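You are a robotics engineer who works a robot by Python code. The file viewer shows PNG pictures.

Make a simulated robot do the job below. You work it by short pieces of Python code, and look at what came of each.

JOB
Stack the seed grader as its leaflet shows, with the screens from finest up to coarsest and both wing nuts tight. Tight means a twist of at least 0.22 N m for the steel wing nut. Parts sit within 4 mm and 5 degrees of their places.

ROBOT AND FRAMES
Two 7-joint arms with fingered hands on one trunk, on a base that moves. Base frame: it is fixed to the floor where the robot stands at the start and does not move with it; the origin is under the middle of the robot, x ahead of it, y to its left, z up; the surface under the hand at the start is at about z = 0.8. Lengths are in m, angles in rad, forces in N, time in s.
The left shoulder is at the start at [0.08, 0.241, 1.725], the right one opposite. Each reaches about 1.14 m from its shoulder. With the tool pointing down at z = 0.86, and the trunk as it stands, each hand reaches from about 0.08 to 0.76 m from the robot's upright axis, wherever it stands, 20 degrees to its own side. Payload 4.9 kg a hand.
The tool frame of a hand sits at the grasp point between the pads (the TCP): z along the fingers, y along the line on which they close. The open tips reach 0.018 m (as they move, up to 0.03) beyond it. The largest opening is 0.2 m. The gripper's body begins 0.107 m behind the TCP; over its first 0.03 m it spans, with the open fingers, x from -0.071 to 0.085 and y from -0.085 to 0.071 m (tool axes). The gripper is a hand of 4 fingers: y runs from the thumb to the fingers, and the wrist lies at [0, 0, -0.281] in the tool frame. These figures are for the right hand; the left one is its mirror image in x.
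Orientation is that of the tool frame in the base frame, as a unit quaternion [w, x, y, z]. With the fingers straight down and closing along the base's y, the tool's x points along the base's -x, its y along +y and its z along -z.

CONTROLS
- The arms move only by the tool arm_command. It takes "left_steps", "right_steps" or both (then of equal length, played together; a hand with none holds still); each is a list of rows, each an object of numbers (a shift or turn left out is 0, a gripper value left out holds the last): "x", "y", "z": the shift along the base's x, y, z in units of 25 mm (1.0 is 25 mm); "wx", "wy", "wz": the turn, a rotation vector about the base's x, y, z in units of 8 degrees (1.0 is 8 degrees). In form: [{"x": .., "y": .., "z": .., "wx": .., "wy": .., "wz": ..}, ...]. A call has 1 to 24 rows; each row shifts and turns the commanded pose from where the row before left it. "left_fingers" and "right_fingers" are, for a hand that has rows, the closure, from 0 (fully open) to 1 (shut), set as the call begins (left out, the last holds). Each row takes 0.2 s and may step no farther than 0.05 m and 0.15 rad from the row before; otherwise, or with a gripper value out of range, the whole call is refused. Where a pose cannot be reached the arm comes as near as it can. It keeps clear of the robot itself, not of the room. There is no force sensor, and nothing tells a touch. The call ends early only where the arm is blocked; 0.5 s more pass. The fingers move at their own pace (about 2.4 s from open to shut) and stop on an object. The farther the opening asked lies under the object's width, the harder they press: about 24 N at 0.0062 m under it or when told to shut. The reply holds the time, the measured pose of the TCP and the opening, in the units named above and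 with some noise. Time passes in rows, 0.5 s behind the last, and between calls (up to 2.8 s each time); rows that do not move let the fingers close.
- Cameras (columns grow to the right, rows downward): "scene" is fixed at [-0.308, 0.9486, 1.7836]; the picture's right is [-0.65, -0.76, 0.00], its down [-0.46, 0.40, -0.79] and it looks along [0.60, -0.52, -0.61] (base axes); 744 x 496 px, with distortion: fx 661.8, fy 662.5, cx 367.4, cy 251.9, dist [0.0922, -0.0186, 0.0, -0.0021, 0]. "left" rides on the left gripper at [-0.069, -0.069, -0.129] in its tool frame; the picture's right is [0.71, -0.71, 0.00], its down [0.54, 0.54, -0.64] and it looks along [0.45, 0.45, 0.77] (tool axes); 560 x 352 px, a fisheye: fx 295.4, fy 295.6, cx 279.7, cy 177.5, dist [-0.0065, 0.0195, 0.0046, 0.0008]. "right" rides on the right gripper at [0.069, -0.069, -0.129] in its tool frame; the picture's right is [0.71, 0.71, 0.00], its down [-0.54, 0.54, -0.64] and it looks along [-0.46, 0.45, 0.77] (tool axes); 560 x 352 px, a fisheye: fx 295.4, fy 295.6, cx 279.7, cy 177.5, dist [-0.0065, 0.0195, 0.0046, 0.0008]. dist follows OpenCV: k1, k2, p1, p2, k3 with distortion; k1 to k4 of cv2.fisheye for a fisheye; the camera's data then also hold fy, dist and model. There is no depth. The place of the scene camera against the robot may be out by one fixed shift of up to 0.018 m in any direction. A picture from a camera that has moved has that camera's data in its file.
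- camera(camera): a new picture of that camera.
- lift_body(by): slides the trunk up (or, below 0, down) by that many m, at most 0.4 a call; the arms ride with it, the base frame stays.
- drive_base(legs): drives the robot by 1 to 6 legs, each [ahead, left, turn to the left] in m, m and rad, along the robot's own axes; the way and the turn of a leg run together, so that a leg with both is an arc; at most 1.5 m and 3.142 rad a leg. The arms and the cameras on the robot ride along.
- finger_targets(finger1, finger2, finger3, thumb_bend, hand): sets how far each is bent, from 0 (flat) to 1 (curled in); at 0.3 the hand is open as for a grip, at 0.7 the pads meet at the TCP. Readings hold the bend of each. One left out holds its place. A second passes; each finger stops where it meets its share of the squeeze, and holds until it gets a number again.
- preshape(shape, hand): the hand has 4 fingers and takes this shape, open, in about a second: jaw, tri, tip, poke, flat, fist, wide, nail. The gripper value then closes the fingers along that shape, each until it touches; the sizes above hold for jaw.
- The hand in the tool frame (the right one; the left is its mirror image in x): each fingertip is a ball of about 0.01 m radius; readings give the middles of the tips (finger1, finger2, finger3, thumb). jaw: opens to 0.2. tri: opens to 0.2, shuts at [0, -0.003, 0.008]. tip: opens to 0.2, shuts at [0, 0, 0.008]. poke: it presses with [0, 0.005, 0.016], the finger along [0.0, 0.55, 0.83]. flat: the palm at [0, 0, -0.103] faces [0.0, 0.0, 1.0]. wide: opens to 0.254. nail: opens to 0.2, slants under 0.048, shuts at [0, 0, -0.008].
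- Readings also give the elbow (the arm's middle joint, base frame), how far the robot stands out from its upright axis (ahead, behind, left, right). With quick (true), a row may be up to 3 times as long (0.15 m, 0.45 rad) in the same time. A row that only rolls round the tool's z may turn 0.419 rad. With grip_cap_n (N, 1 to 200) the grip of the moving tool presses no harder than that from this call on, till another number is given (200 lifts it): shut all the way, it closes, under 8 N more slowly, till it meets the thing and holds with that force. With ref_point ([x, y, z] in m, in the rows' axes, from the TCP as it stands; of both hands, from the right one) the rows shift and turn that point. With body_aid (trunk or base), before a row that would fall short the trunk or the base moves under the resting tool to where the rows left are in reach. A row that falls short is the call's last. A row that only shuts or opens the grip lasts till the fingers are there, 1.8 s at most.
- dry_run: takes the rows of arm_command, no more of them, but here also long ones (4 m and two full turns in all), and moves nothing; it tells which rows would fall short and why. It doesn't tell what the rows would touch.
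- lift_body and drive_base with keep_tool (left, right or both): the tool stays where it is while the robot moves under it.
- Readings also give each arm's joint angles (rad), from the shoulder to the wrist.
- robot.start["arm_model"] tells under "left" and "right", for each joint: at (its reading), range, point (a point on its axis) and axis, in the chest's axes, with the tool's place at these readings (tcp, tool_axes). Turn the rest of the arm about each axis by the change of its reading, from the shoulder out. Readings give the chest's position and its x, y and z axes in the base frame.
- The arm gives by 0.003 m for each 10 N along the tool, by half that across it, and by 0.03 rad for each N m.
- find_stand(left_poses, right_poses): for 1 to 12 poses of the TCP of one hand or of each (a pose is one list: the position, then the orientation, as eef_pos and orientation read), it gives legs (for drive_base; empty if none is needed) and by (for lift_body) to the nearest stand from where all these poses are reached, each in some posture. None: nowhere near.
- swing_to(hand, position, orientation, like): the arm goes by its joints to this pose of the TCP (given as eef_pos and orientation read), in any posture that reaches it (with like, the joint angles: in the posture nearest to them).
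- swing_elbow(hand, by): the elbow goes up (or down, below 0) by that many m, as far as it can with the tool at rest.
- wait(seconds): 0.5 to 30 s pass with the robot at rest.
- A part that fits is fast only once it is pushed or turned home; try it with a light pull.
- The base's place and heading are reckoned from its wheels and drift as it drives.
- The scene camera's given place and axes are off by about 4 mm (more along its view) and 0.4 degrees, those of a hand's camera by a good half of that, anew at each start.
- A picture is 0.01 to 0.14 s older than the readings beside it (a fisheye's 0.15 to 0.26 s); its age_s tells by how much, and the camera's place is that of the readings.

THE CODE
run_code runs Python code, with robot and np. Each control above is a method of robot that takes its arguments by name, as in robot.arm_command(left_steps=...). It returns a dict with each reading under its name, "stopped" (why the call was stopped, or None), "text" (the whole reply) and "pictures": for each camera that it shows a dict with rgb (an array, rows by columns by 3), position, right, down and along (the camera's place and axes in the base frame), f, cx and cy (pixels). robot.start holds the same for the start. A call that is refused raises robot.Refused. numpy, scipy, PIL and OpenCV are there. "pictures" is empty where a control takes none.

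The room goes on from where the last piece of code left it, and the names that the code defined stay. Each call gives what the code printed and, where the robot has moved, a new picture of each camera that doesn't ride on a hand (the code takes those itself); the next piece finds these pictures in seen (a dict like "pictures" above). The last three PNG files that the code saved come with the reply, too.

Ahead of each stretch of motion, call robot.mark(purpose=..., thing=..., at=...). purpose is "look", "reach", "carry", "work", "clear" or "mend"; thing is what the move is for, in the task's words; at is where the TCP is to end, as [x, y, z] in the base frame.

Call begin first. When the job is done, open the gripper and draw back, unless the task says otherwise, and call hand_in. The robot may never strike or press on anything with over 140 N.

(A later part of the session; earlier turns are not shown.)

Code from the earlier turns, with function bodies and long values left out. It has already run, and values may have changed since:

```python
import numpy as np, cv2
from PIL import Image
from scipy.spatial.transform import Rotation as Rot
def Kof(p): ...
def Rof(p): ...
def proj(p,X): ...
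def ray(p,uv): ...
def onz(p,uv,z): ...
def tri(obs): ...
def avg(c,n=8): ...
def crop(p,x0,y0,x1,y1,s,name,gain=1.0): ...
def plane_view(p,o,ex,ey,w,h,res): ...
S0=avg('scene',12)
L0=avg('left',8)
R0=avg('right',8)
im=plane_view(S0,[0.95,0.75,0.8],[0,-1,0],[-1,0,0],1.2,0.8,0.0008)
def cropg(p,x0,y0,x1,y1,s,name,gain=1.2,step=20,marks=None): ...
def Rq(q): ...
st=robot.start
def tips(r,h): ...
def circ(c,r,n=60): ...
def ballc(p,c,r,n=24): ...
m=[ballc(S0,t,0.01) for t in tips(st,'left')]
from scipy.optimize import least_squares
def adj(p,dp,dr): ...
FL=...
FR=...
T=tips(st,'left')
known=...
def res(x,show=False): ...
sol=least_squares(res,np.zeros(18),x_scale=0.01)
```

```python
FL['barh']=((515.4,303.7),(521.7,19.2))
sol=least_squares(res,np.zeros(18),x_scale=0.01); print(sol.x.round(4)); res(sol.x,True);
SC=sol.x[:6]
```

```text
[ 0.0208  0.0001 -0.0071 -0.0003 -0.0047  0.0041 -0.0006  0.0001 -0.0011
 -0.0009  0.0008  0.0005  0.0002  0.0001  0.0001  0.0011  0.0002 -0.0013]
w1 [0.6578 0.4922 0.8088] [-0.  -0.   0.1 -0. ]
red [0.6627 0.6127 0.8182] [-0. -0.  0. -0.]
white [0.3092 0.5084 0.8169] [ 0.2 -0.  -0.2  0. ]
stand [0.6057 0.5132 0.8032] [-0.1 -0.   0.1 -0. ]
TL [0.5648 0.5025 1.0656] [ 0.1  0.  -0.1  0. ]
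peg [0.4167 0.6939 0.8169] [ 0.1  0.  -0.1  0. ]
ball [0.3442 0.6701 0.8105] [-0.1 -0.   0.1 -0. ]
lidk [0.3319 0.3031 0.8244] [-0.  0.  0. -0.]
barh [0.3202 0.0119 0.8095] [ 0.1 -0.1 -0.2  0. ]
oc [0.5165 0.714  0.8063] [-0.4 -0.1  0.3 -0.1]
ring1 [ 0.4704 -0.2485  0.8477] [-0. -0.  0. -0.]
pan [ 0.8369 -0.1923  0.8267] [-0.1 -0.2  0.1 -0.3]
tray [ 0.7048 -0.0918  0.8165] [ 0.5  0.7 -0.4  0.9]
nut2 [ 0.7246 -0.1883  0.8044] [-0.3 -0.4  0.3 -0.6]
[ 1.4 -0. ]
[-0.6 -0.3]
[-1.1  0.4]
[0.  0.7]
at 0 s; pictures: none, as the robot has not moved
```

```python
CL=sol.x[6:12].copy(); CR=sol.x[12:18].copy()
def fixS(p): return adj(p,SC[:3],SC[3:6])
S=fixS(S0); L=adj(L0,CL[:3],CL[3:]); R_=adj(R0,CR[:3],CR[3:])
def a6(X,Y): return (385+(X+.5)/6-.5,145+(Y+.5)/6-.5)
def vert(p,uv,xy):
    d=ray(p,uv)[0]; t=((np.array(xy[:2])-p['position'][:2])@d[:2])/(d[:2]@d[:2]); return p['position']+t*d
ZT=0.801
cb=onz(S,a6(411,1193),ZT); print('corner bottom',cb, 'top',vert(S,a6(412,1168),cb))
cb=onz(S,a6(112,1050),ZT); print('corner bottom',cb, 'top',vert(S,a6(112,1028),cb))
zp=0.813
C=[onz(S,a6(*c),zp) for c in [(412,1168),(112,1028),(392,757),(668,878)]]; print(np.round(C,4), np.mean(C,0))
print([np.linalg.norm(C[i]-C[i-1]) for i in range(4)])
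pA=onz(S,a6(290,1067),zp); pB=onz(S,a6(497,842),zp); print(pA,pB,np.linalg.norm(pA-pB),(pA+pB)/2)
print('A',vert(S,a6(324,645),pA),vert(S,a6(329,575),pA)); print('B',vert(S,a6(547,435),pB),vert(S,a6(554,366),pB))
print('bar',onz(S,[(482.9,343.6),(515.4,303.7)],0.81))
print('leaflet',onz(S,[(319.6,384),(434,272)],ZT))
cropg(S,395,190,530,360,9,'a.png',1.4,10)
cropg(R_,290,100,460,300,7,'b.png',1.3,10)
```

```text
corner bottom [0.33019446 0.19482632 0.801     ] top [0.3306096  0.19516668 0.81281041]
corner bottom [0.4477016  0.22421274 0.801     ] top [0.44792313 0.22443759 0.81160173]
[[0.3305 0.1953 0.813 ]
 [0.4469 0.2255 0.813 ]
 [0.4875 0.0414 0.813 ]
 [0.3727 0.0154 0.813 ]] [0.40938175 0.1193929  0.813     ]
[np.float64(0.1847841233103423), np.float64(0.12021767857920111), np.float64(0.18856213877962524), np.float64(0.11770963775361634)]
[0.39204108 0.19185099 0.813     ] [0.42732953 0.04795062 0.813     ] 0.14816407063703646 [0.40968531 0.1199008  0.813     ]
A [0.39181525 0.19164844 0.99863252] [0.39194605 0.19176573 1.02653104]
B [0.42675762 0.04749754 0.99684829] [0.4270803  0.04775302 1.02519023]
bar [[0.28519073 0.15640046 0.81      ]
 [0.31984612 0.01287063 0.81      ]]
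leaflet [[0.42213189 0.46655312 0.801     ]
 [0.517979   0.06133431 0.801     ]]
at 0 s; pictures: a.png, b.png
```

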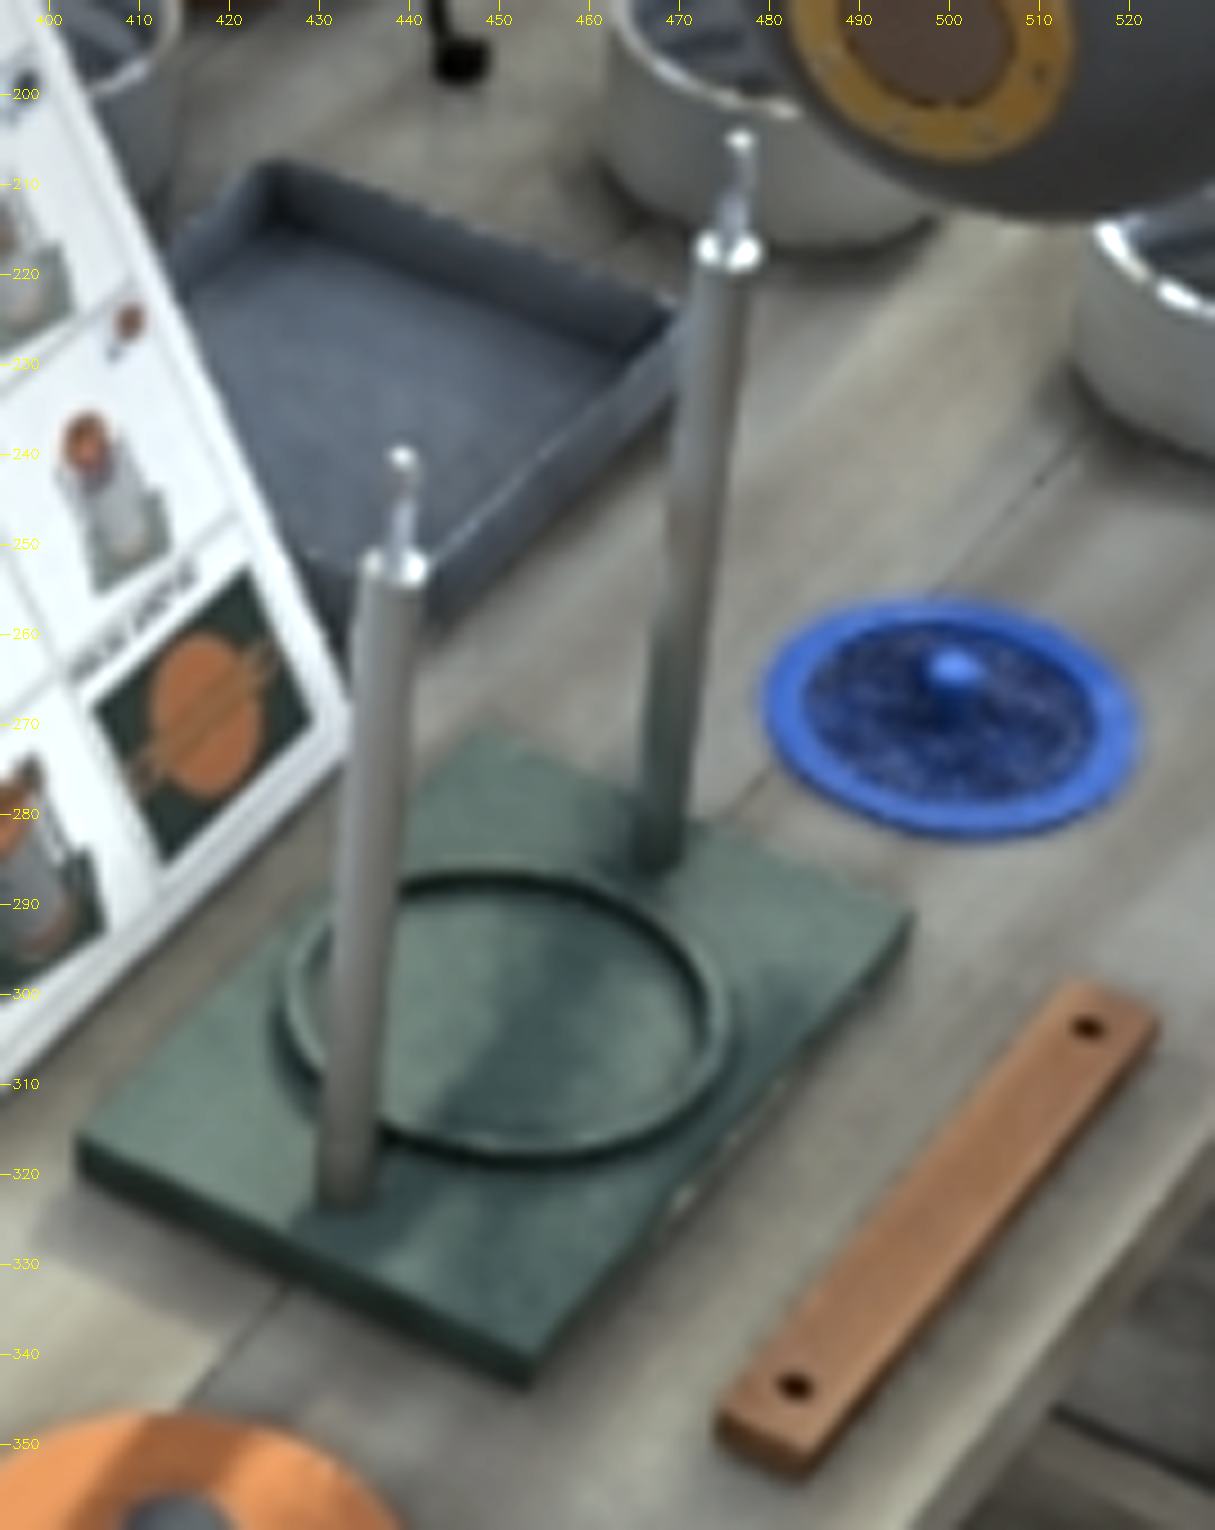

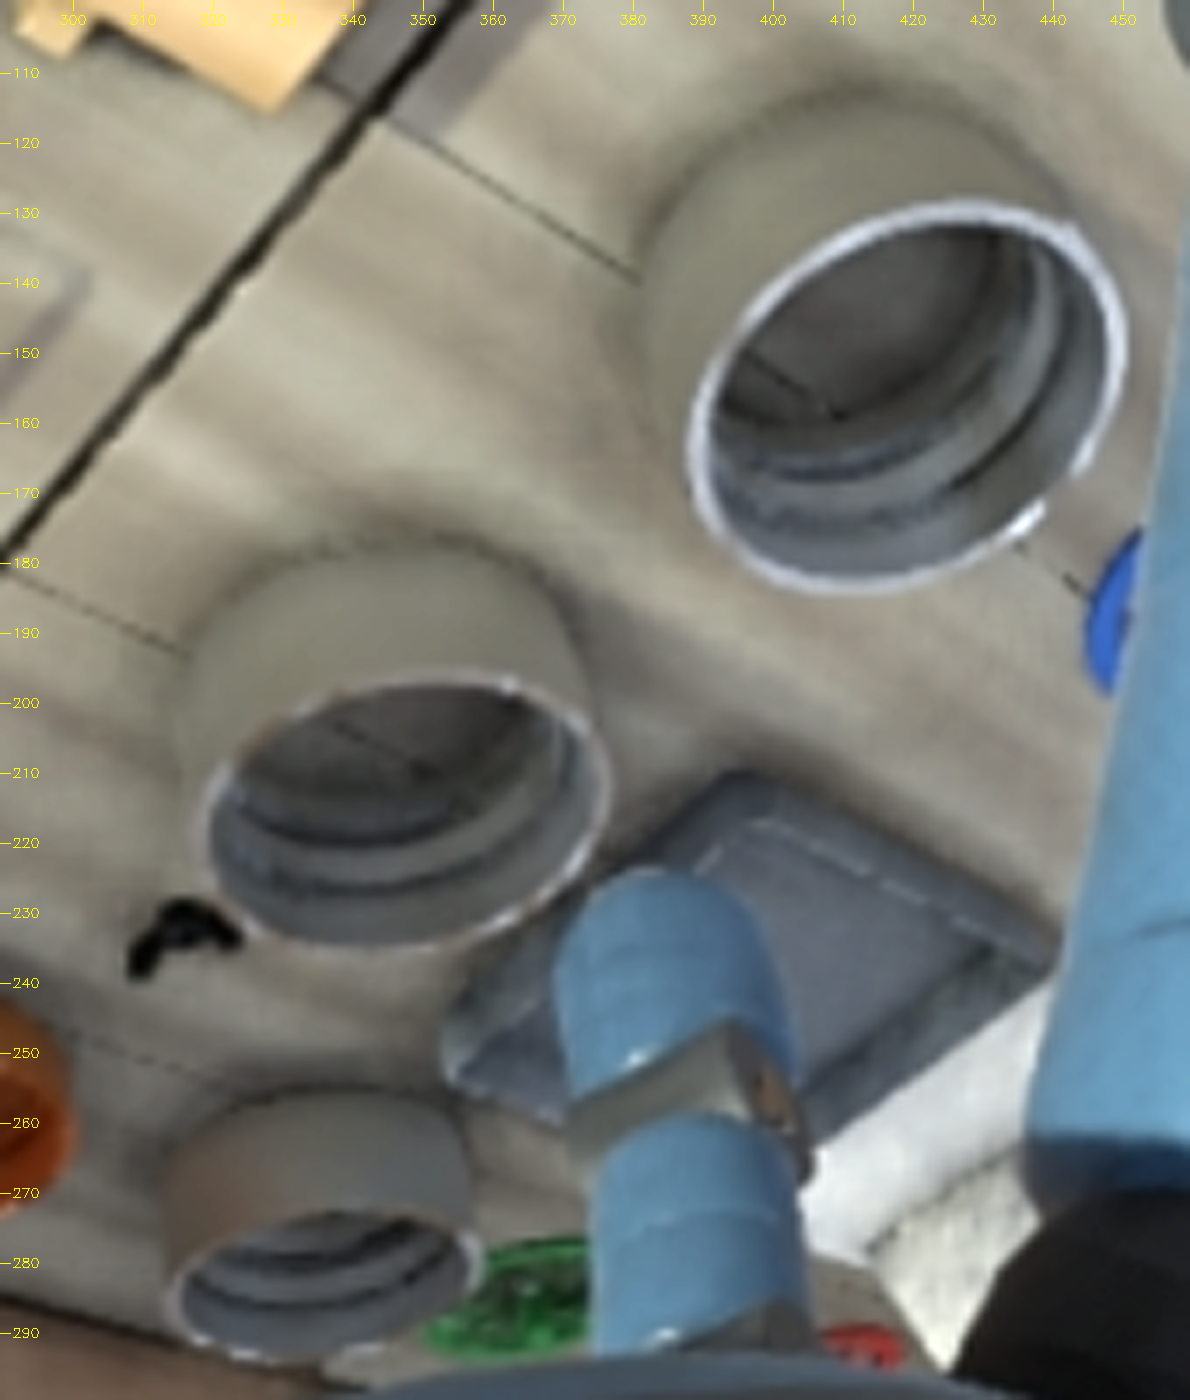

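```python
from scipy.ndimage import map_coordinates, gaussian_filter
def img32(p): return p['f32'] if 'f32' in p else p['rgb'].astype(np.float32)
def edge_pts(p,c,r,n=90,w=3.0,mask=None,pol=0,ch=None,Rm=None,sig=0.6,amin=6):
    a=np.linspace(0,2*np.pi,n,endpoint=False)
    if mask is not None: a=a[mask(a)]
    Rm=np.eye(3) if Rm is None else Rm
    d=np.c_[np.cos(a),np.sin(a),0*a]@Rm.T; tg=np.c_[-np.sin(a),np.cos(a),0*a]@Rm.T
    X=np.array(c)+r*d; uv=proj(p,X); t=proj(p,X+1e-4*tg)-uv; t/=np.linalg.norm(t,axis=1)[:,None]
    nn=np.c_[t[:,1],-t[:,0]]; o=proj(p,X+1e-4*d)-uv; nn*=np.sign((nn*o).sum(1))[:,None]
    im=img32(p); im=im if ch is None else (im@np.array(ch,np.float32))[...,None]
    im=gaussian_filter(im,(sig,sig,0)); s=np.arange(-w,w+.01,0.1); out=[]
    H,W=im.shape[:2]
    for i in range(len(a)):
        P_=uv[i]+s[:,None]*nn[i]
        if P_[:,0].min()<1 or P_[:,1].min()<1 or P_[:,0].max()>W-2 or P_[:,1].max()>H-2: continue
        g=np.stack([map_coordinates(im[...,k],[P_[:,1]+.5*nn[i,1],P_[:,0]+.5*nn[i,0]],order=1)-map_coordinates(im[...,k],[P_[:,1]-.5*nn[i,1],P_[:,0]-.5*nn[i,0]],order=1) for k in range(im.shape[2])],1)
        m=np.linalg.norm(g,axis=1) if pol==0 else pol*g.mean(1)
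        m=gaussian_filter(m,3); j=m.argmax()
        if 0<j<len(s)-1 and m[j]>amin: out.append(P_[j])
    return np.array(out)
def fit_circ(p,pts,z,r=None):
    X=onz(p,pts,z)[:,:2]; c0=X.mean(0)
    A=np.c_[2*X,np.ones(len(X))]; s=np.linalg.lstsq(A,(X**2).sum(1),rcond=None)[0]; c0=s[:2]; r0=np.sqrt(s[2]+c0@c0)
    f=lambda x:np.linalg.norm(X-x[:2],axis=1)-(x[2] if r is None else r)+(0 if r is None else 0*x[2])
    so=least_squares(f,np.r_[c0,r0],loss='cauchy',f_scale=0.0004,x_scale=0.01)
    return np.r_[so.x[:2],z],(so.x[2] if r is None else r),np.median(np.abs(so.fun))
def find_circ(p,c,r,fixr=False,it=3,w=3.0,**k):
    c=np.array(c,float)
    for i in range(it):
        pts=edge_pts(p,c,r,w=w if i==0 else min(w,2),**k); c,r,e=fit_circ(p,pts,c[2],r if fixr else None)
    return c,r,e,pts
OBJ={}
for n,uv,z,r in [('red',(187.5,351),.803,.047),('yellow',(273,398.5),.803,.047),('white',(339,434),.803,.047),('blue',(500,269.5),.803,.047),('lid',(414.5,367.5),.81,.053)]:
    c,r,e,pts=find_circ(S,onz(S,uv,z),r); OBJ[n]=c; print(n,c.round(4),round(r,4),round(e,5),len(pts))
print('purple',onz(S,(262.5,288),.818))
c,r,e,pts=find_circ(R_,[0.4704,-0.2485,0.8477],0.052,ch=[0,0,1],pol=-1); print('ring1',c,r,e)
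print('ring2',onz(R_,(347.5,215),.8477),'ring3',onz(R_,(335.5,282.5),.8477),'green',onz(R_,(367,285),.803))
print('wall',onz(S,[(150,337),(250,267)],ZT),onz(R_,[(290,285),(222,262)],ZT))
print('front',onz(S,[(420,468),(599,225)],ZT))
print('nut1',onz(S,(222,380),.805))
AM=robot.start['arm_model']
def fk(h,q,chest):
    m=AM[h]; R=np.eye(3); t=np.zeros(3); pts=[]; axs=[]
    for i in range(7):
        a=np.array(m['axis'][i]); a/=np.linalg.norm(a); p=np.array(m['point'][i])
        pts.append(R@p+t); axs.append(R@a)
        Ri=Rot.from_rotvec(a*(q[i]-m['at'][i])).as_matrix(); t=R@(p-Ri@p)+t; R=R@Ri
    C=np.array(st['chest axes']).T
    return C@(R@np.array(m['tcp'])+t)+chest, C@R@np.array(m['tool_axes']).T, np.array(pts)@C.T+chest, np.array(axs)@C.T
x=fk('right',st['right_joint angles'],np.array(st['chest position'])); print(x[0],x[1].round(3),x[2].round(3))
x=fk('left',st['left_joint angles'],np.array(st['chest position'])); print(x[0],x[2].round(3))
```

```text
red [0.6633 0.6138 0.803 ] 0.0485 0.00029 90
yellow [0.4513 0.5536 0.803 ] 0.0474 0.00021 90
white [0.3087 0.5096 0.803 ] 0.0476 0.00018 90
blue [ 0.421  -0.0551  0.803 ] 0.0459 0.0007 72
lid [0.3309 0.3045 0.81  ] 0.053 0.00023 89
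purple [0.71196693 0.40373989 0.818     ]
ring1 [ 0.47142056 -0.24366636  0.8477    ] 0.053995382138266414 0.00019126995556688342
ring2 [ 0.62800722 -0.22675737  0.8477    ] ring3 [ 0.78444062 -0.0525655   0.8477    ] green [0.7805281  0.09883573 0.803     ]
wall [[0.75030663 0.65205905 0.801     ]
 [0.81193836 0.37450559 0.801     ]] [[ 0.92050309 -0.06131545  0.801     ]
 [ 0.96036673 -0.25326908  0.801     ]]
front [[ 0.16593201  0.44845726  0.801     ]
 [ 0.38032462 -0.38560551  0.801     ]]
nut1 [0.54943832 0.60285609 0.805     ]
[ 0.51321917 -0.50099674  1.05948241] [[-1.     0.002  0.002]
 [ 0.002  1.    -0.   ]
 [-0.002 -0.    -1.   ]] [[ 0.08  -0.24   1.836]
 [ 0.08  -0.24   1.726]
 [ 0.093 -0.249  1.592]
 [ 0.158 -0.292  1.287]
 [ 0.277 -0.362  1.276]
 [ 0.513 -0.501  1.34 ]
 [ 0.513 -0.501  1.27 ]]
[0.56671439 0.3803351  1.14380771] [[0.08  0.242 1.836]
 [0.08  0.242 1.726]
 [0.101 0.246 1.593]
 [0.189 0.269 1.291]
 [0.321 0.307 1.308]
 [0.566 0.38  1.425]
 [0.566 0.38  1.355]]
at 0 s; pictures: none, as the robot has not moved
```

```python
from scipy.spatial.transform import Slerp
TH=np.radians(13.4); U=np.array([np.cos(TH),np.sin(TH),0]); V=np.array([-np.sin(TH),np.cos(TH),0]); Z=np.array([0,0,1.])
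def W(u,v,z): return u*U+v*V+z*Z
def uvz(X): X=np.array(X); return np.stack([X@U,X@V,X@Z],-1)
def Rtool(phi=0,tilt=0,roll=0):
    # tool y heads phi (deg) left of U; tilt (deg): wrist leans back along -y ; roll: wrist leans along tool x
    a=TH+np.radians(phi); y=np.array([np.cos(a),np.sin(a),0]); z=-Z; x=np.cross(y,z)
    return np.c_[x,y,z]@Rot.from_euler('x',-tilt,degrees=True).as_matrix()@Rot.from_euler('y',-roll,degrees=True).as_matrix()
LAST=dict(st)
CMD={h:(np.array(st[h+'_eef_pos']),Rq([0,0,1,0])) for h in ('left','right')}
def upd(r):
    global LAST
    LAST={**LAST,**{k:v for k,v in r.items() if k!='pictures'}}
    if r.get('stopped'): print('STOPPED:',r['stopped'])
    return r
def pose(h): return np.array(LAST[h+'_eef_pos']),Rq(LAST[h+'_orientation'])
def show(h):
    p,R=pose(h); cp,cR=CMD[h]
    print(h,'t',LAST['t'],'uvz',uvz(p).round(4),'err mm',(1000*uvz(p-cp)).round(1),'rot err deg',np.degrees(uvz(Rot.from_matrix(R@cR.T).as_rotvec())).round(2),'w',LAST[h+'_width'])
    print('  bend',LAST[h+'_bend'],'tips',LAST[h+'_fingertips']); print('  q',LAST[h+'_joint angles'],'elbow',LAST[h+'_elbow'],'chest z',LAST['chest position'][2])
def plan(h,wps,v=0.04,w=0.13,rnd=0.04,acc=3,n=None,start=None,vend=None):
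    p0,R0_=CMD[h] if start is None else start
    Ps=[p0]+[np.array(x[0],float) for x in wps]; Rs=[R0_]
    for x in wps: Rs.append(Rs[-1] if x[1] is None else x[1])
    seg=[max(np.linalg.norm(Ps[i+1]-Ps[i])/v,Rot.from_matrix(Rs[i+1]@Rs[i].T).magnitude()/w,1e-6) for i in range(len(wps))]
    s=np.r_[0,np.cumsum(seg)]; sl=Slerp(s,Rot.from_matrix(np.array(Rs))); Ps=np.array(Ps)
    lin=lambda t:np.stack([np.interp(t,s,Ps[:,k]) for k in range(3)],-1)
    def at(t):
        p=lin(t)
        for i in range(1,len(s)-1):
            b=min(rnd/v,seg[i-1]/2,seg[i]/2)
            if abs(t-s[i])<b:
                k=(t-s[i]+b)/(2*b); p=(1-k)**2*lin(s[i]-b)+2*k*(1-k)*Ps[i]+k*k*lin(s[i]+b)
        return p,sl(min(max(t,0),s[-1])).as_matrix()
    if n is None:
        n=1
        while np.minimum(1,np.minimum(np.arange(1,n+1),np.arange(n,0,-1))/acc).sum()<s[-1]: n+=1
    sp=np.minimum(1,np.minimum(np.arange(1,n+1),np.arange(n,0,-1))/acc); t=np.cumsum(sp)/sp.sum()*s[-1]
    return [(p0,R0_)]+[at(x) for x in t]
def rows(path):
    o=[]
    for (p,R),(q,Q) in zip(path[:-1],path[1:]):
        d=(q-p)/0.025; w=Rot.from_matrix(Q@R.T).as_rotvec()/np.radians(8)
        o.append(dict(zip(['x','y','z','wx','wy','wz'],[round(float(x),5) for x in np.r_[d,w]])))
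    return o
def dry(h,path):
    rw=rows(path); r=robot.dry_run(**{h+'_steps':rw[:24]}); print(len(rw),'rows:',r['text'][:600]); return r
def run(h,path,fingers=None,**k):
    rw=rows(path); nc=int(np.ceil(len(rw)/24)); per=int(np.ceil(len(rw)/nc))
    for i in range(0,len(rw),per):
        kw={h+'_steps':rw[i:i+per],**k}
        if fingers is not None and i==0: kw[h+'_fingers']=fingers
        r=upd(robot.arm_command(**kw))
        if r['stopped']:
            CMD[h]=pose(h); print(r['text']); show(h); raise RuntimeError('stopped')
    CMD[h]=path[-1]; show(h); return r
print({k:uvz(v).round(3) for k,v in OBJ.items()})
PAN=np.array([0.8369,-0.1923,0.827]); E=0.038
path=plan('right',[(np.r_[(PAN-E*U)[:2],1.10],Rtool())])
dry('right',path)
print(Rtool(0,15).round(2))
```

```text
{'red': array([0.788, 0.443, 0.803]), 'yellow': array([0.567, 0.434, 0.803]), 'white': array([0.418, 0.424, 0.803]), 'blue': array([ 0.397, -0.151,  0.803]), 'lid': array([0.392, 0.219, 0.81 ])}
13 rows: every row is in reach
right fingertips at the last pose, as now bent (base frame): [[0.773, -0.095, 1.093], [0.905, -0.175, 1.093], [0.824, -0.307, 1.093], [0.692, -0.226, 1.093]]
[[-0.23  0.94  0.25]
 [ 0.97  0.22  0.06]
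 [ 0.    0.26 -0.97]]
at 0 s; pictures: scene
```

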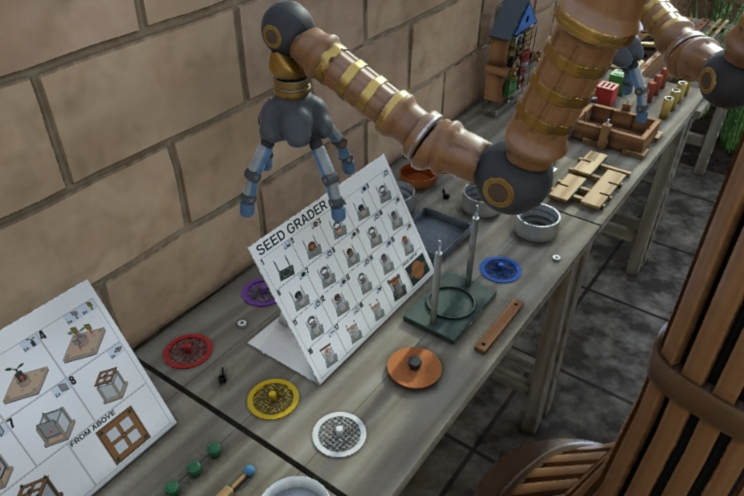

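```python
robot.mark(purpose='reach',thing='pan',at=[0.80,-0.201,0.835])
run('right',path)
R1=avg('right',8)
cropg(R1,0,0,560,352,2.5,'a.png',1.2,40)
print(R1['position'])
```

```text
right t 3.8 uvz [ 0.7328 -0.3808  1.1015] err mm [1.3 0.2 1.5] rot err deg [-0.18 -0.14  0.25] w 0.1998
  bend [0.3, 0.3, 0.3, 0.3] tips [[0.1093, -0.0003, 0.008], [0.0003, 0.1093, 0.0074], [-0.1085, 0.0006, 0.0082], [0.0, -0.1105, 0.0076]]
  q [-0.016, 0.639, -0.077, 1.021, 0.045, -1.651, -0.155] elbow [0.3789, -0.2316, 1.387] chest z 1.7249
[ 0.7164 -0.1487  1.2304]
at 4 s; pictures: scene, a.png
```

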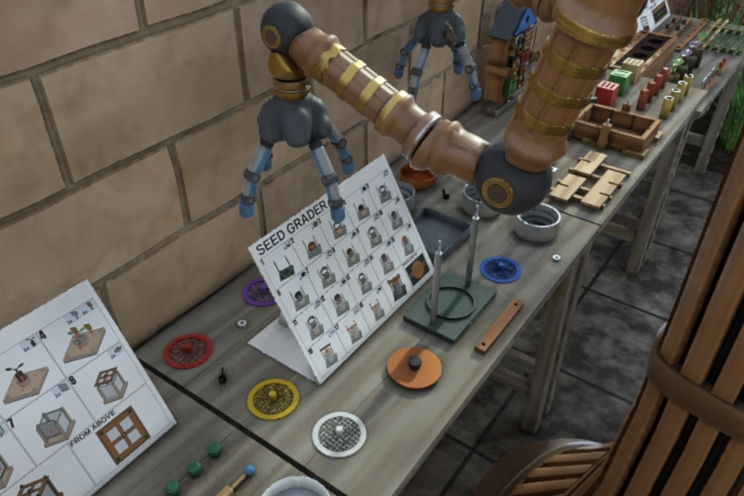

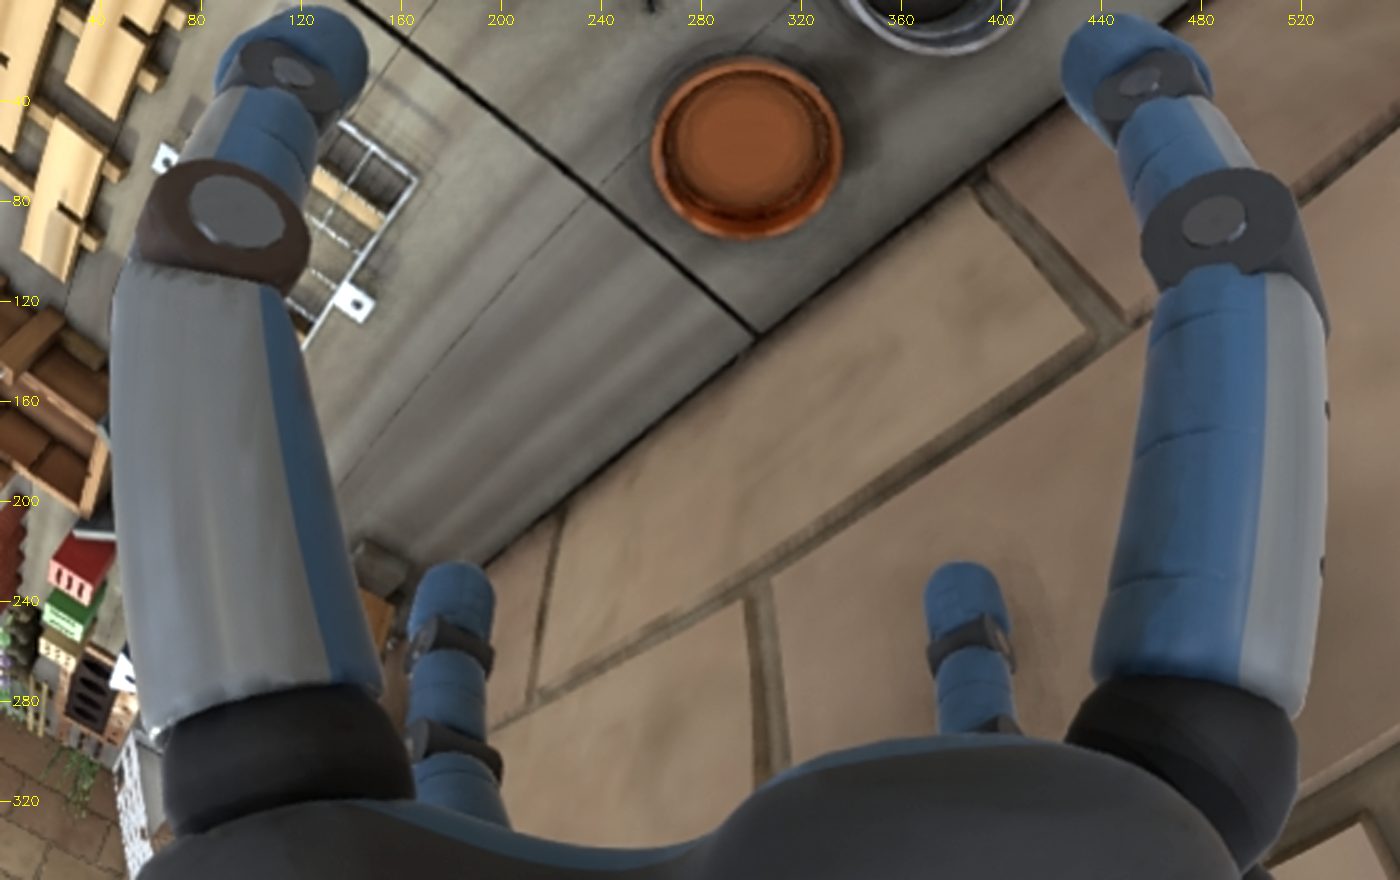

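```python
r=upd(robot.lift_body(by=-0.18,keep_tool='left'))
print(r['text'])
CMD['right']=(CMD['right'][0]-[0,0,0.18],CMD['right'][1])
show('right');show('left')
R2=avg('right',8)
cropg(R2,130,0,450,260,4.5,'a.png',1.2,20)
```

```text
t: 4.5
left_eef_pos: [0.5701, 0.3796, 1.1414]
left_orientation: [-0.001, 0.0, 1.0, 0.0]
left_width: 0.1998
left_shape: jaw
left_bend: [0.3, 0.3, 0.3, 0.3]
left_fingertips: [[-0.1095, -0.0001, 0.0077], [-0.0001, 0.1104, 0.0078], [0.1092, 0.0003, 0.0085], [-0.0005, -0.1095, 0.008]]
left_joint angles: [0.218, 0.162, 0.066, 1.85, -0.012, -2.011, 1.281]
left_elbow: [0.1912, 0.2683, 1.2866]
left hand out of reach, approached as far as the arm can: row 1
right_eef_pos: [0.7994, -0.2008, 1.0947]
right_orientation: [0.001, 0.618, 0.786, -0.001]
right_width: 0.1998
right_shape: jaw
right_bend: [0.3, 0.3, 0.3, 0.3]
right_fingertips: [[0.1093, -0.0003, 0.008], [0.0003, 0.1093, 0.0074], [-0.1085, 0.0006, 0.0082], [0.0, -0.1105, 0.0076]]
right_joint angles: [-0.014, 0.641, -0.084, 1.016, 0.049, -1.649, -0.152]
right_elbow: [0.3794, -0.2334, 1.3844]
trunk travel left (down, up): [-0.736, 0.104]
robot x, y, heading: [0.0044, 0.0007, 0.002]
stands out: [0.919, 0.3, 0.501, 0.319]
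chest position: [0.0071, 0.0014, 1.7203]
chest axes: [[1.0, 0.0, -0.0046], [0.0, 1.0, -0.0005], [0.0046, 0.0005, 1.0]]
right t 4.5 uvz [ 0.7311 -0.3806  1.0947] err mm [ -0.4   0.4 174.7] rot err deg [-0.16  0.02  0.25] w 0.1998
  bend [0.3, 0.3, 0.3, 0.3] tips [[0.1093, -0.0003, 0.008], [0.0003, 0.1093, 0.0074], [-0.1085, 0.0006, 0.0082], [0.0, -0.1105, 0.0076]]
  q [-0.014, 0.641, -0.084, 1.016, 0.049, -1.649, -0.152] elbow [0.3794, -0.2334, 1.3844] chest z 1.7203
left t 4.5 uvz [0.6426 0.2371 1.1414] err mm [0.2 1.1 0.3] rot err deg [0.03 0.11 0.  ] w 0.1998
  bend [0.3, 0.3, 0.3, 0.3] tips [[-0.1095, -0.0001, 0.0077], [-0.0001, 0.1104, 0.0078], [0.1092, 0.0003, 0.0085], [-0.0005, -0.1095, 0.008]]
  q [0.218, 0.162, 0.066, 1.85, -0.012, -2.011, 1.281] elbow [0.1912, 0.2683, 1.2866] chest z 1.7203
at 4 s; pictures: scene, a.png
```

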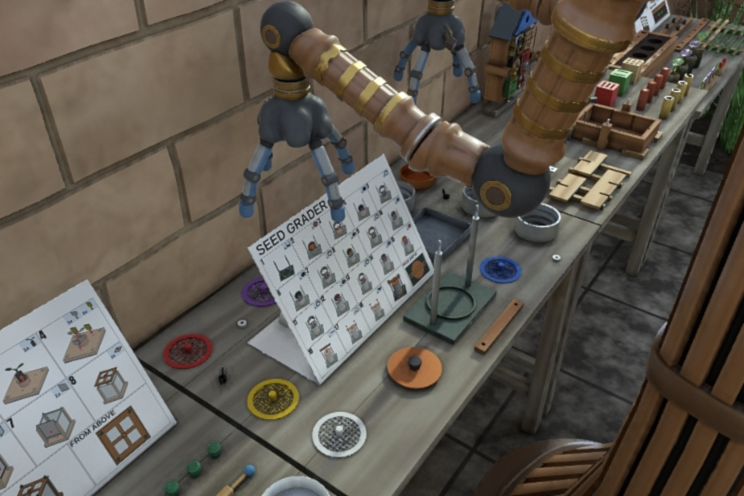

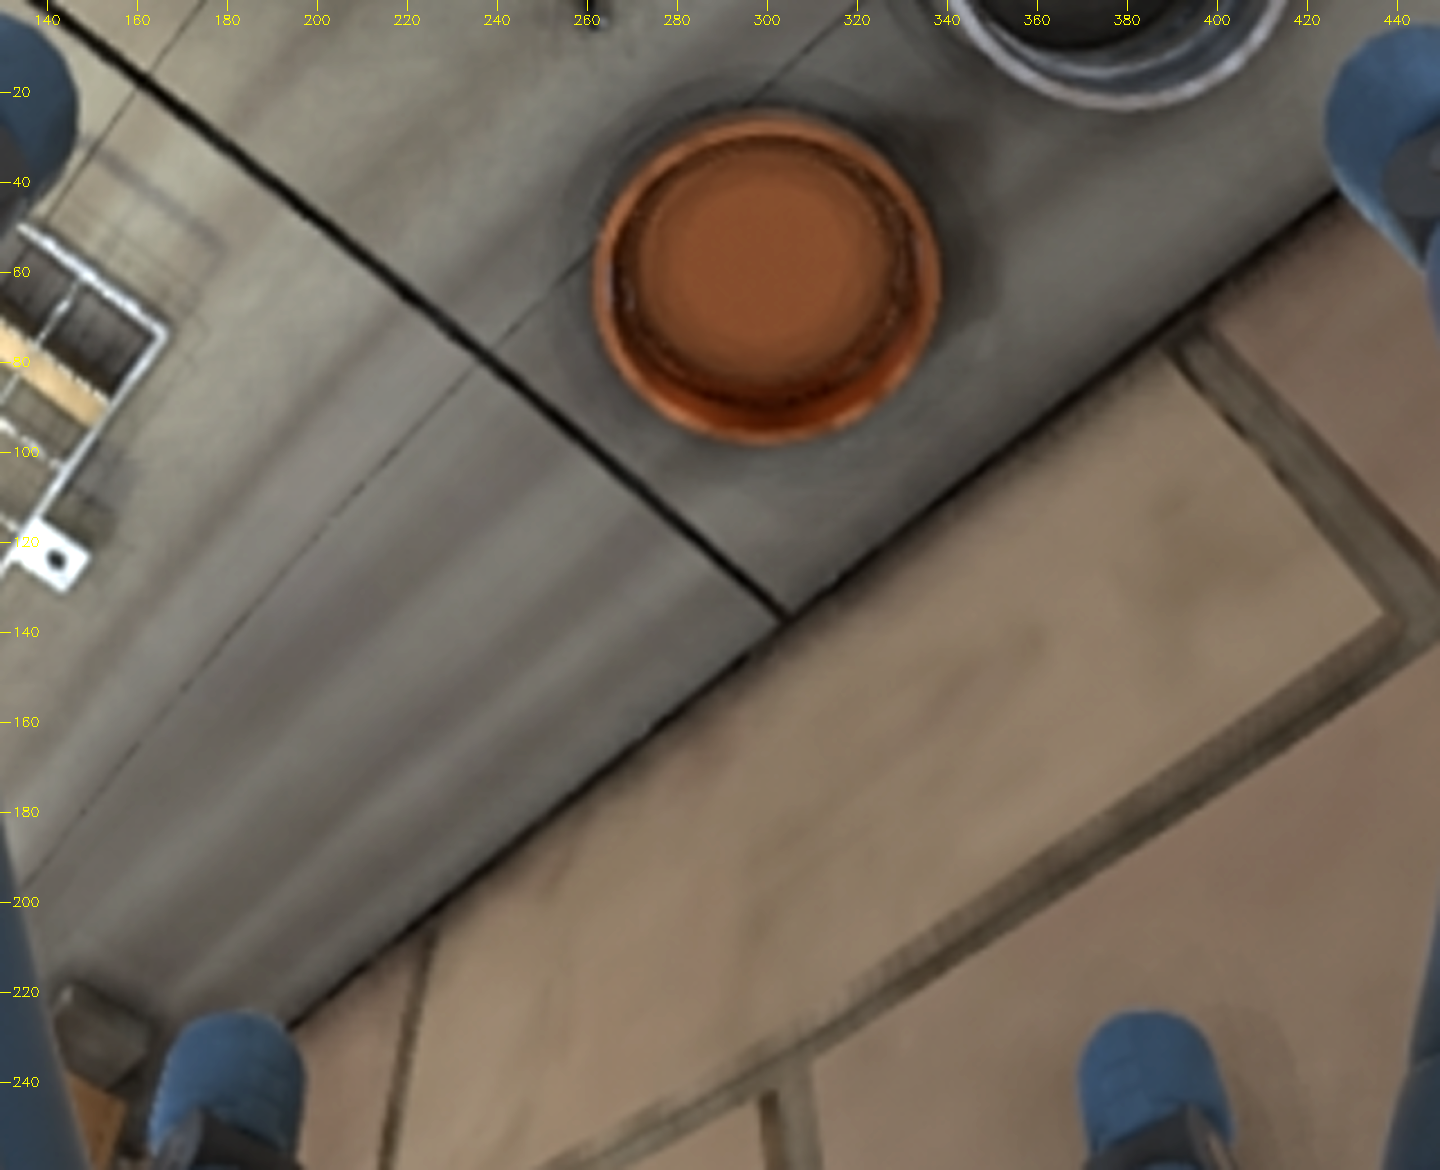

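```python
CMD['right']=(CMD['right'][0]+[0,0,0.18-0.007],CMD['right'][1])
OFF={h:np.array(st[h+'_eef_pos'])-fk(h,st[h+'_joint angles'],np.array(st['chest position']))[0] for h in ('left','right')}
def ik(h,p,R,q0,chest,wn=1e-3):
    q=np.array(q0,float); lim=np.array(AM[h]['range'])
    for it in range(60):
        t,Rt,pts,ax=fk(h,q,chest); t=t+OFF[h]
        e=np.r_[p-t,0.3*Rot.from_matrix(R@Rt.T).as_rotvec()]
        if np.linalg.norm(e)<1e-5: break
        J=np.r_[np.cross(ax,t-pts).T,0.3*ax.T]; J[:,2]*=0.3
        dq=J.T@np.linalg.solve(J@J.T+wn**2*np.eye(6),e); dq[2]*=0.3
        q+=dq*min(1,0.3/np.abs(dq).max())
    return q,np.linalg.norm(e),fk(h,q,chest)[2]
ch=np.array([0.006,0,1.545])
ims=[]
for P_,phi in [((0.36,0.60,0.96),20),((0.25,0.62,0.96),20),((0.15,0.70,0.96),40),((0.42,0.66,0.96),20)]:
    q,e,pts=ik('left',np.array(P_),Rtool(phi),LAST['left_joint angles'],ch); print(q.round(2),e,pts[3].round(3))
    im=S['rgb'].copy()
    for a,b,r in [(pts[1],pts[3],0.07),(pts[3],pts[5],0.05),(pts[5],np.array(P_)+[0,0,0.13],0.05)]:
        for k in np.linspace(0,1,15):
            c=a+k*(b-a); uv=proj(S,c)[0]; cv2.circle(im,tuple(int(x) for x in uv),int(r*662/np.linalg.norm(c-S['position'])),(255,0,255),1)
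    ims.append(im)
Image.fromarray(np.vstack([np.hstack(ims[:2]),np.hstack(ims[2:])])).save('a.png')
```

```text
[ 0.82  0.05  0.11  1.97 -0.01 -2.02 -0.34] 5.622648049056955e-07 [0.121 0.291 1.101]
[ 1.02 -0.03  0.14  2.06  0.01 -2.03 -0.57] 2.862133398645583e-07 [0.09  0.267 1.097]
[ 1.27  0.08  0.17  1.94 -0.01 -2.02 -0.51] 2.738242615942404e-07 [0.096 0.315 1.102]
[ 0.82  0.23  0.09  1.75 -0.02 -1.97 -0.33] 7.070934107331675e-07 [0.175 0.348 1.119]
at 4 s; pictures: a.png
```

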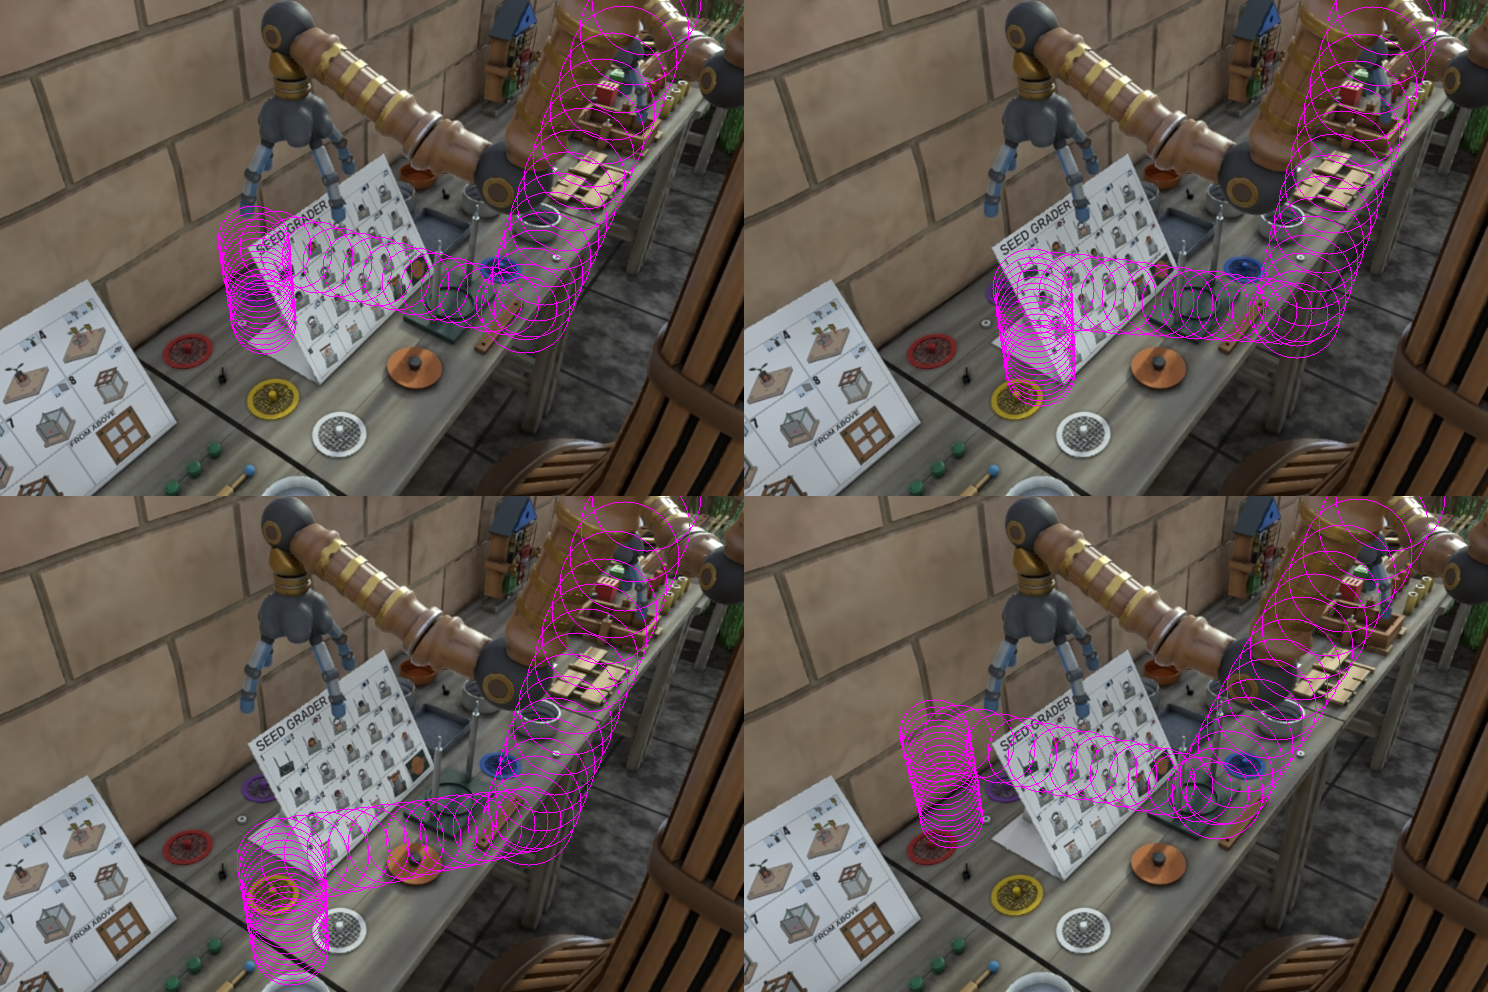

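```python
def ik3(h,p,R,q0,chest,q3):
    q=np.array(q0,float); idx=[0,1,3,4,5,6]
    for tgt in np.linspace(q[2],q3,8):
        q[2]=tgt
        for it in range(60):
            t,Rt,pts,ax=fk(h,q,chest); t=t+OFF[h]
            e=np.r_[p-t,0.3*Rot.from_matrix(R@Rt.T).as_rotvec()]
            if np.linalg.norm(e)<1e-5: break
            J=np.r_[np.cross(ax,t-pts).T,0.3*ax.T][:,idx]
            dq=J.T@np.linalg.solve(J@J.T+1e-5*np.eye(6),e); q[idx]+=dq*min(1,0.2/np.abs(dq).max())
    return q,np.linalg.norm(e),fk(h,q,chest)[2]
ims=[]
pl,Rl=pose('left')
for q3 in (-0.6,-0.9,-1.1,-1.3):
    q0,e0,pts0=ik3('left',pl,Rl,LAST['left_joint angles'],np.array([0.006,0,1.72]),q3)
    q,e,pts=ik3('left',pl,Rl,q0,ch,q3); print(q3,'now',q0.round(2),pts0[3].round(3),'low',q.round(2),round(e,5),pts[3].round(3))
    im=S['rgb'].copy()
    for a,b,r in [(pts[1],pts[3],0.07),(pts[3],pts[5],0.05)]:
        for k in np.linspace(0,1,15):
            c=a+k*(b-a); uv=proj(S,c)[0]; cv2.circle(im,tuple(int(x) for x in uv),int(r*662/np.linalg.norm(c-S['position'])),(255,0,255),1)
    ims.append(im)
Image.fromarray(np.vstack([np.hstack(ims[:2]),np.hstack(ims[2:])])).save('a.png')
```

```text
-0.6 now [ 0.81  0.2  -0.6   1.84  0.12 -2.01  1.41] [0.181 0.313 1.288] low [ 0.78  0.43 -0.6   2.04  0.35 -2.38  1.61] 0.0 [0.253 0.378 1.154]
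-0.9 now [ 1.05  0.25 -0.9   1.84  0.21 -1.99  1.49] [0.176 0.342 1.293] low [ 1.    0.53 -0.9   2.04  0.57 -2.31  1.8 ] 0.0 [0.242 0.434 1.173]
-1.1 now [ 1.19  0.31 -1.1   1.84  0.3  -1.97  1.58] [0.172 0.371 1.3  ] low [ 1.13  0.64 -1.1   2.04  0.74 -2.22  1.95] 1e-05 [0.234 0.483 1.199]
-1.3 now [ 1.31  0.41 -1.3   1.84  0.43 -1.93  1.7 ] [0.168 0.415 1.315] low [ 1.23  0.81 -1.3   2.04  0.93 -2.08  2.1 ] 0.0 [0.229 0.542 1.246]
at 4 s; pictures: a.png
```

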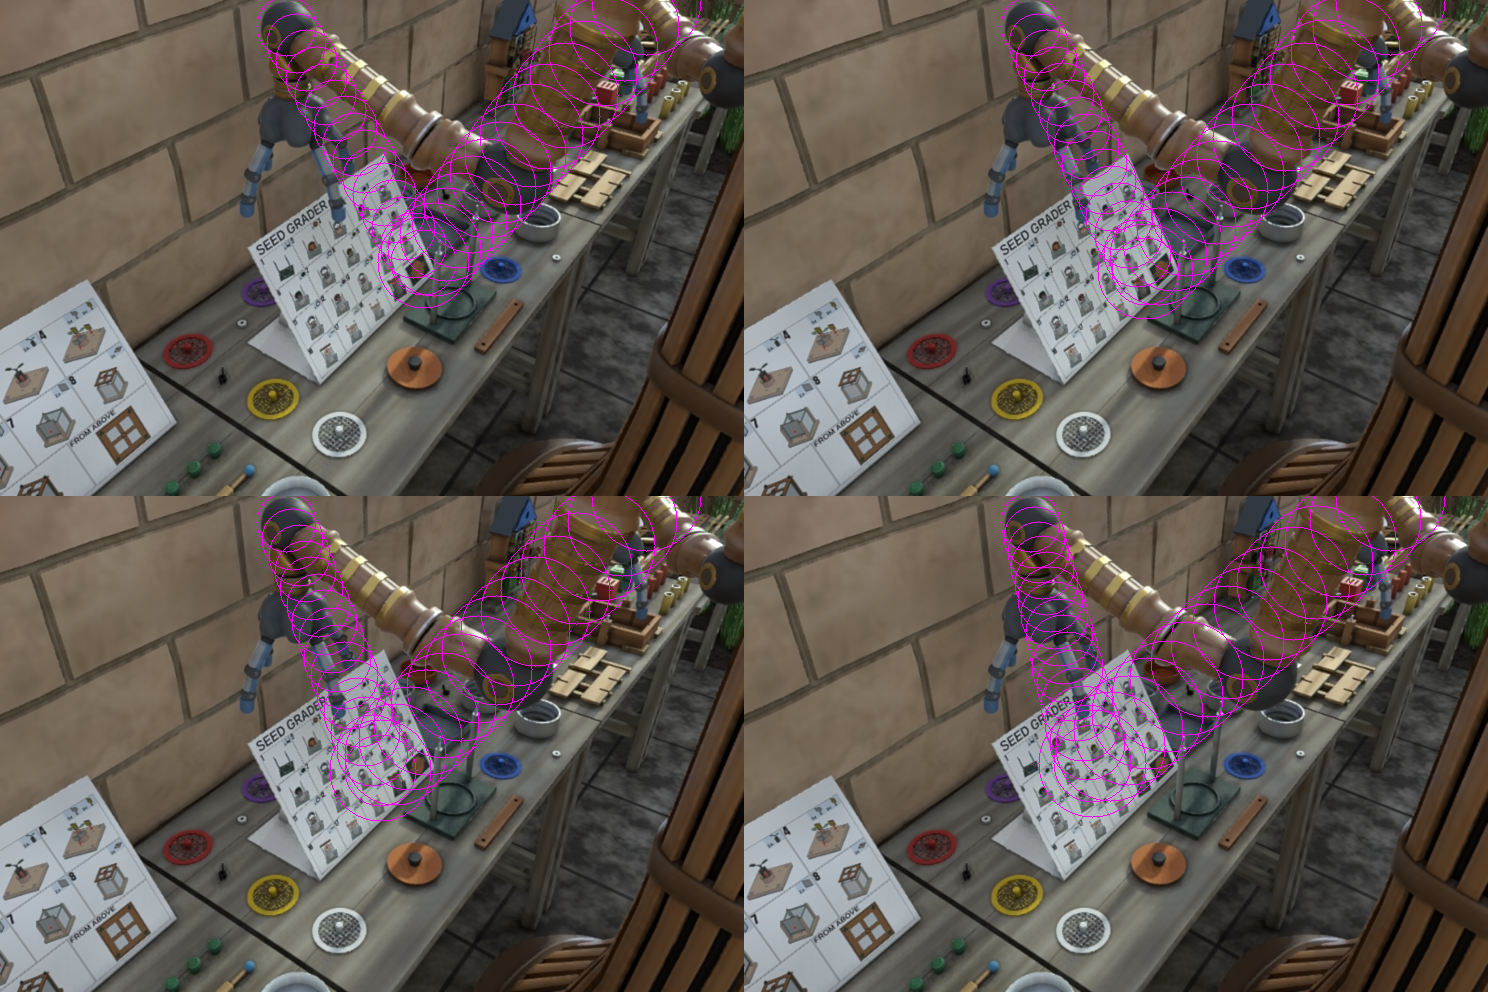

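```python
r=upd(robot.swing_elbow(hand='left',by=0.11)); print(r['text'][:200]); show('left')
pl,Rl=pose('left')
print(ik(   'left',pl,Rl,LAST['left_joint angles'],ch)[0].round(2), ik3('left',pl,Rl,LAST['left_joint angles'],ch,LAST['left_joint angles'][2])[0].round(2))
```

```text
t: 8.4
left_eef_pos: [0.5712, 0.3781, 1.1419]
left_orientation: [0.0, 0.0, 1.0, -0.001]
left_width: 0.1998
left_shape: jaw
left_bend: [0.3, 0.3, 0.3, 0.3]
left_fingertips: [[-0.1095, -0.0001, 0.0077],
left t 8.4 uvz [0.6433 0.2354 1.1419] err mm [ 0.9 -0.6  0.8] rot err deg [-0.11  0.03  0.  ] w 0.1998
  bend [0.3, 0.3, 0.3, 0.3] tips [[-0.1095, -0.0001, 0.0077], [-0.0001, 0.1104, 0.0078], [0.1092, 0.0003, 0.0085], [-0.0005, -0.1095, 0.008]]
  q [-0.819, 0.75, 1.644, 1.855, -0.754, -1.728, 0.571] elbow [0.3166, 0.048, 1.3916] chest z 1.718
[-0.73  1.11  1.54  2.04 -1.16 -1.81  0.31] [-0.72  1.26  1.64  2.04 -1.26 -1.65  0.25]
at 8 s; pictures: scene
```

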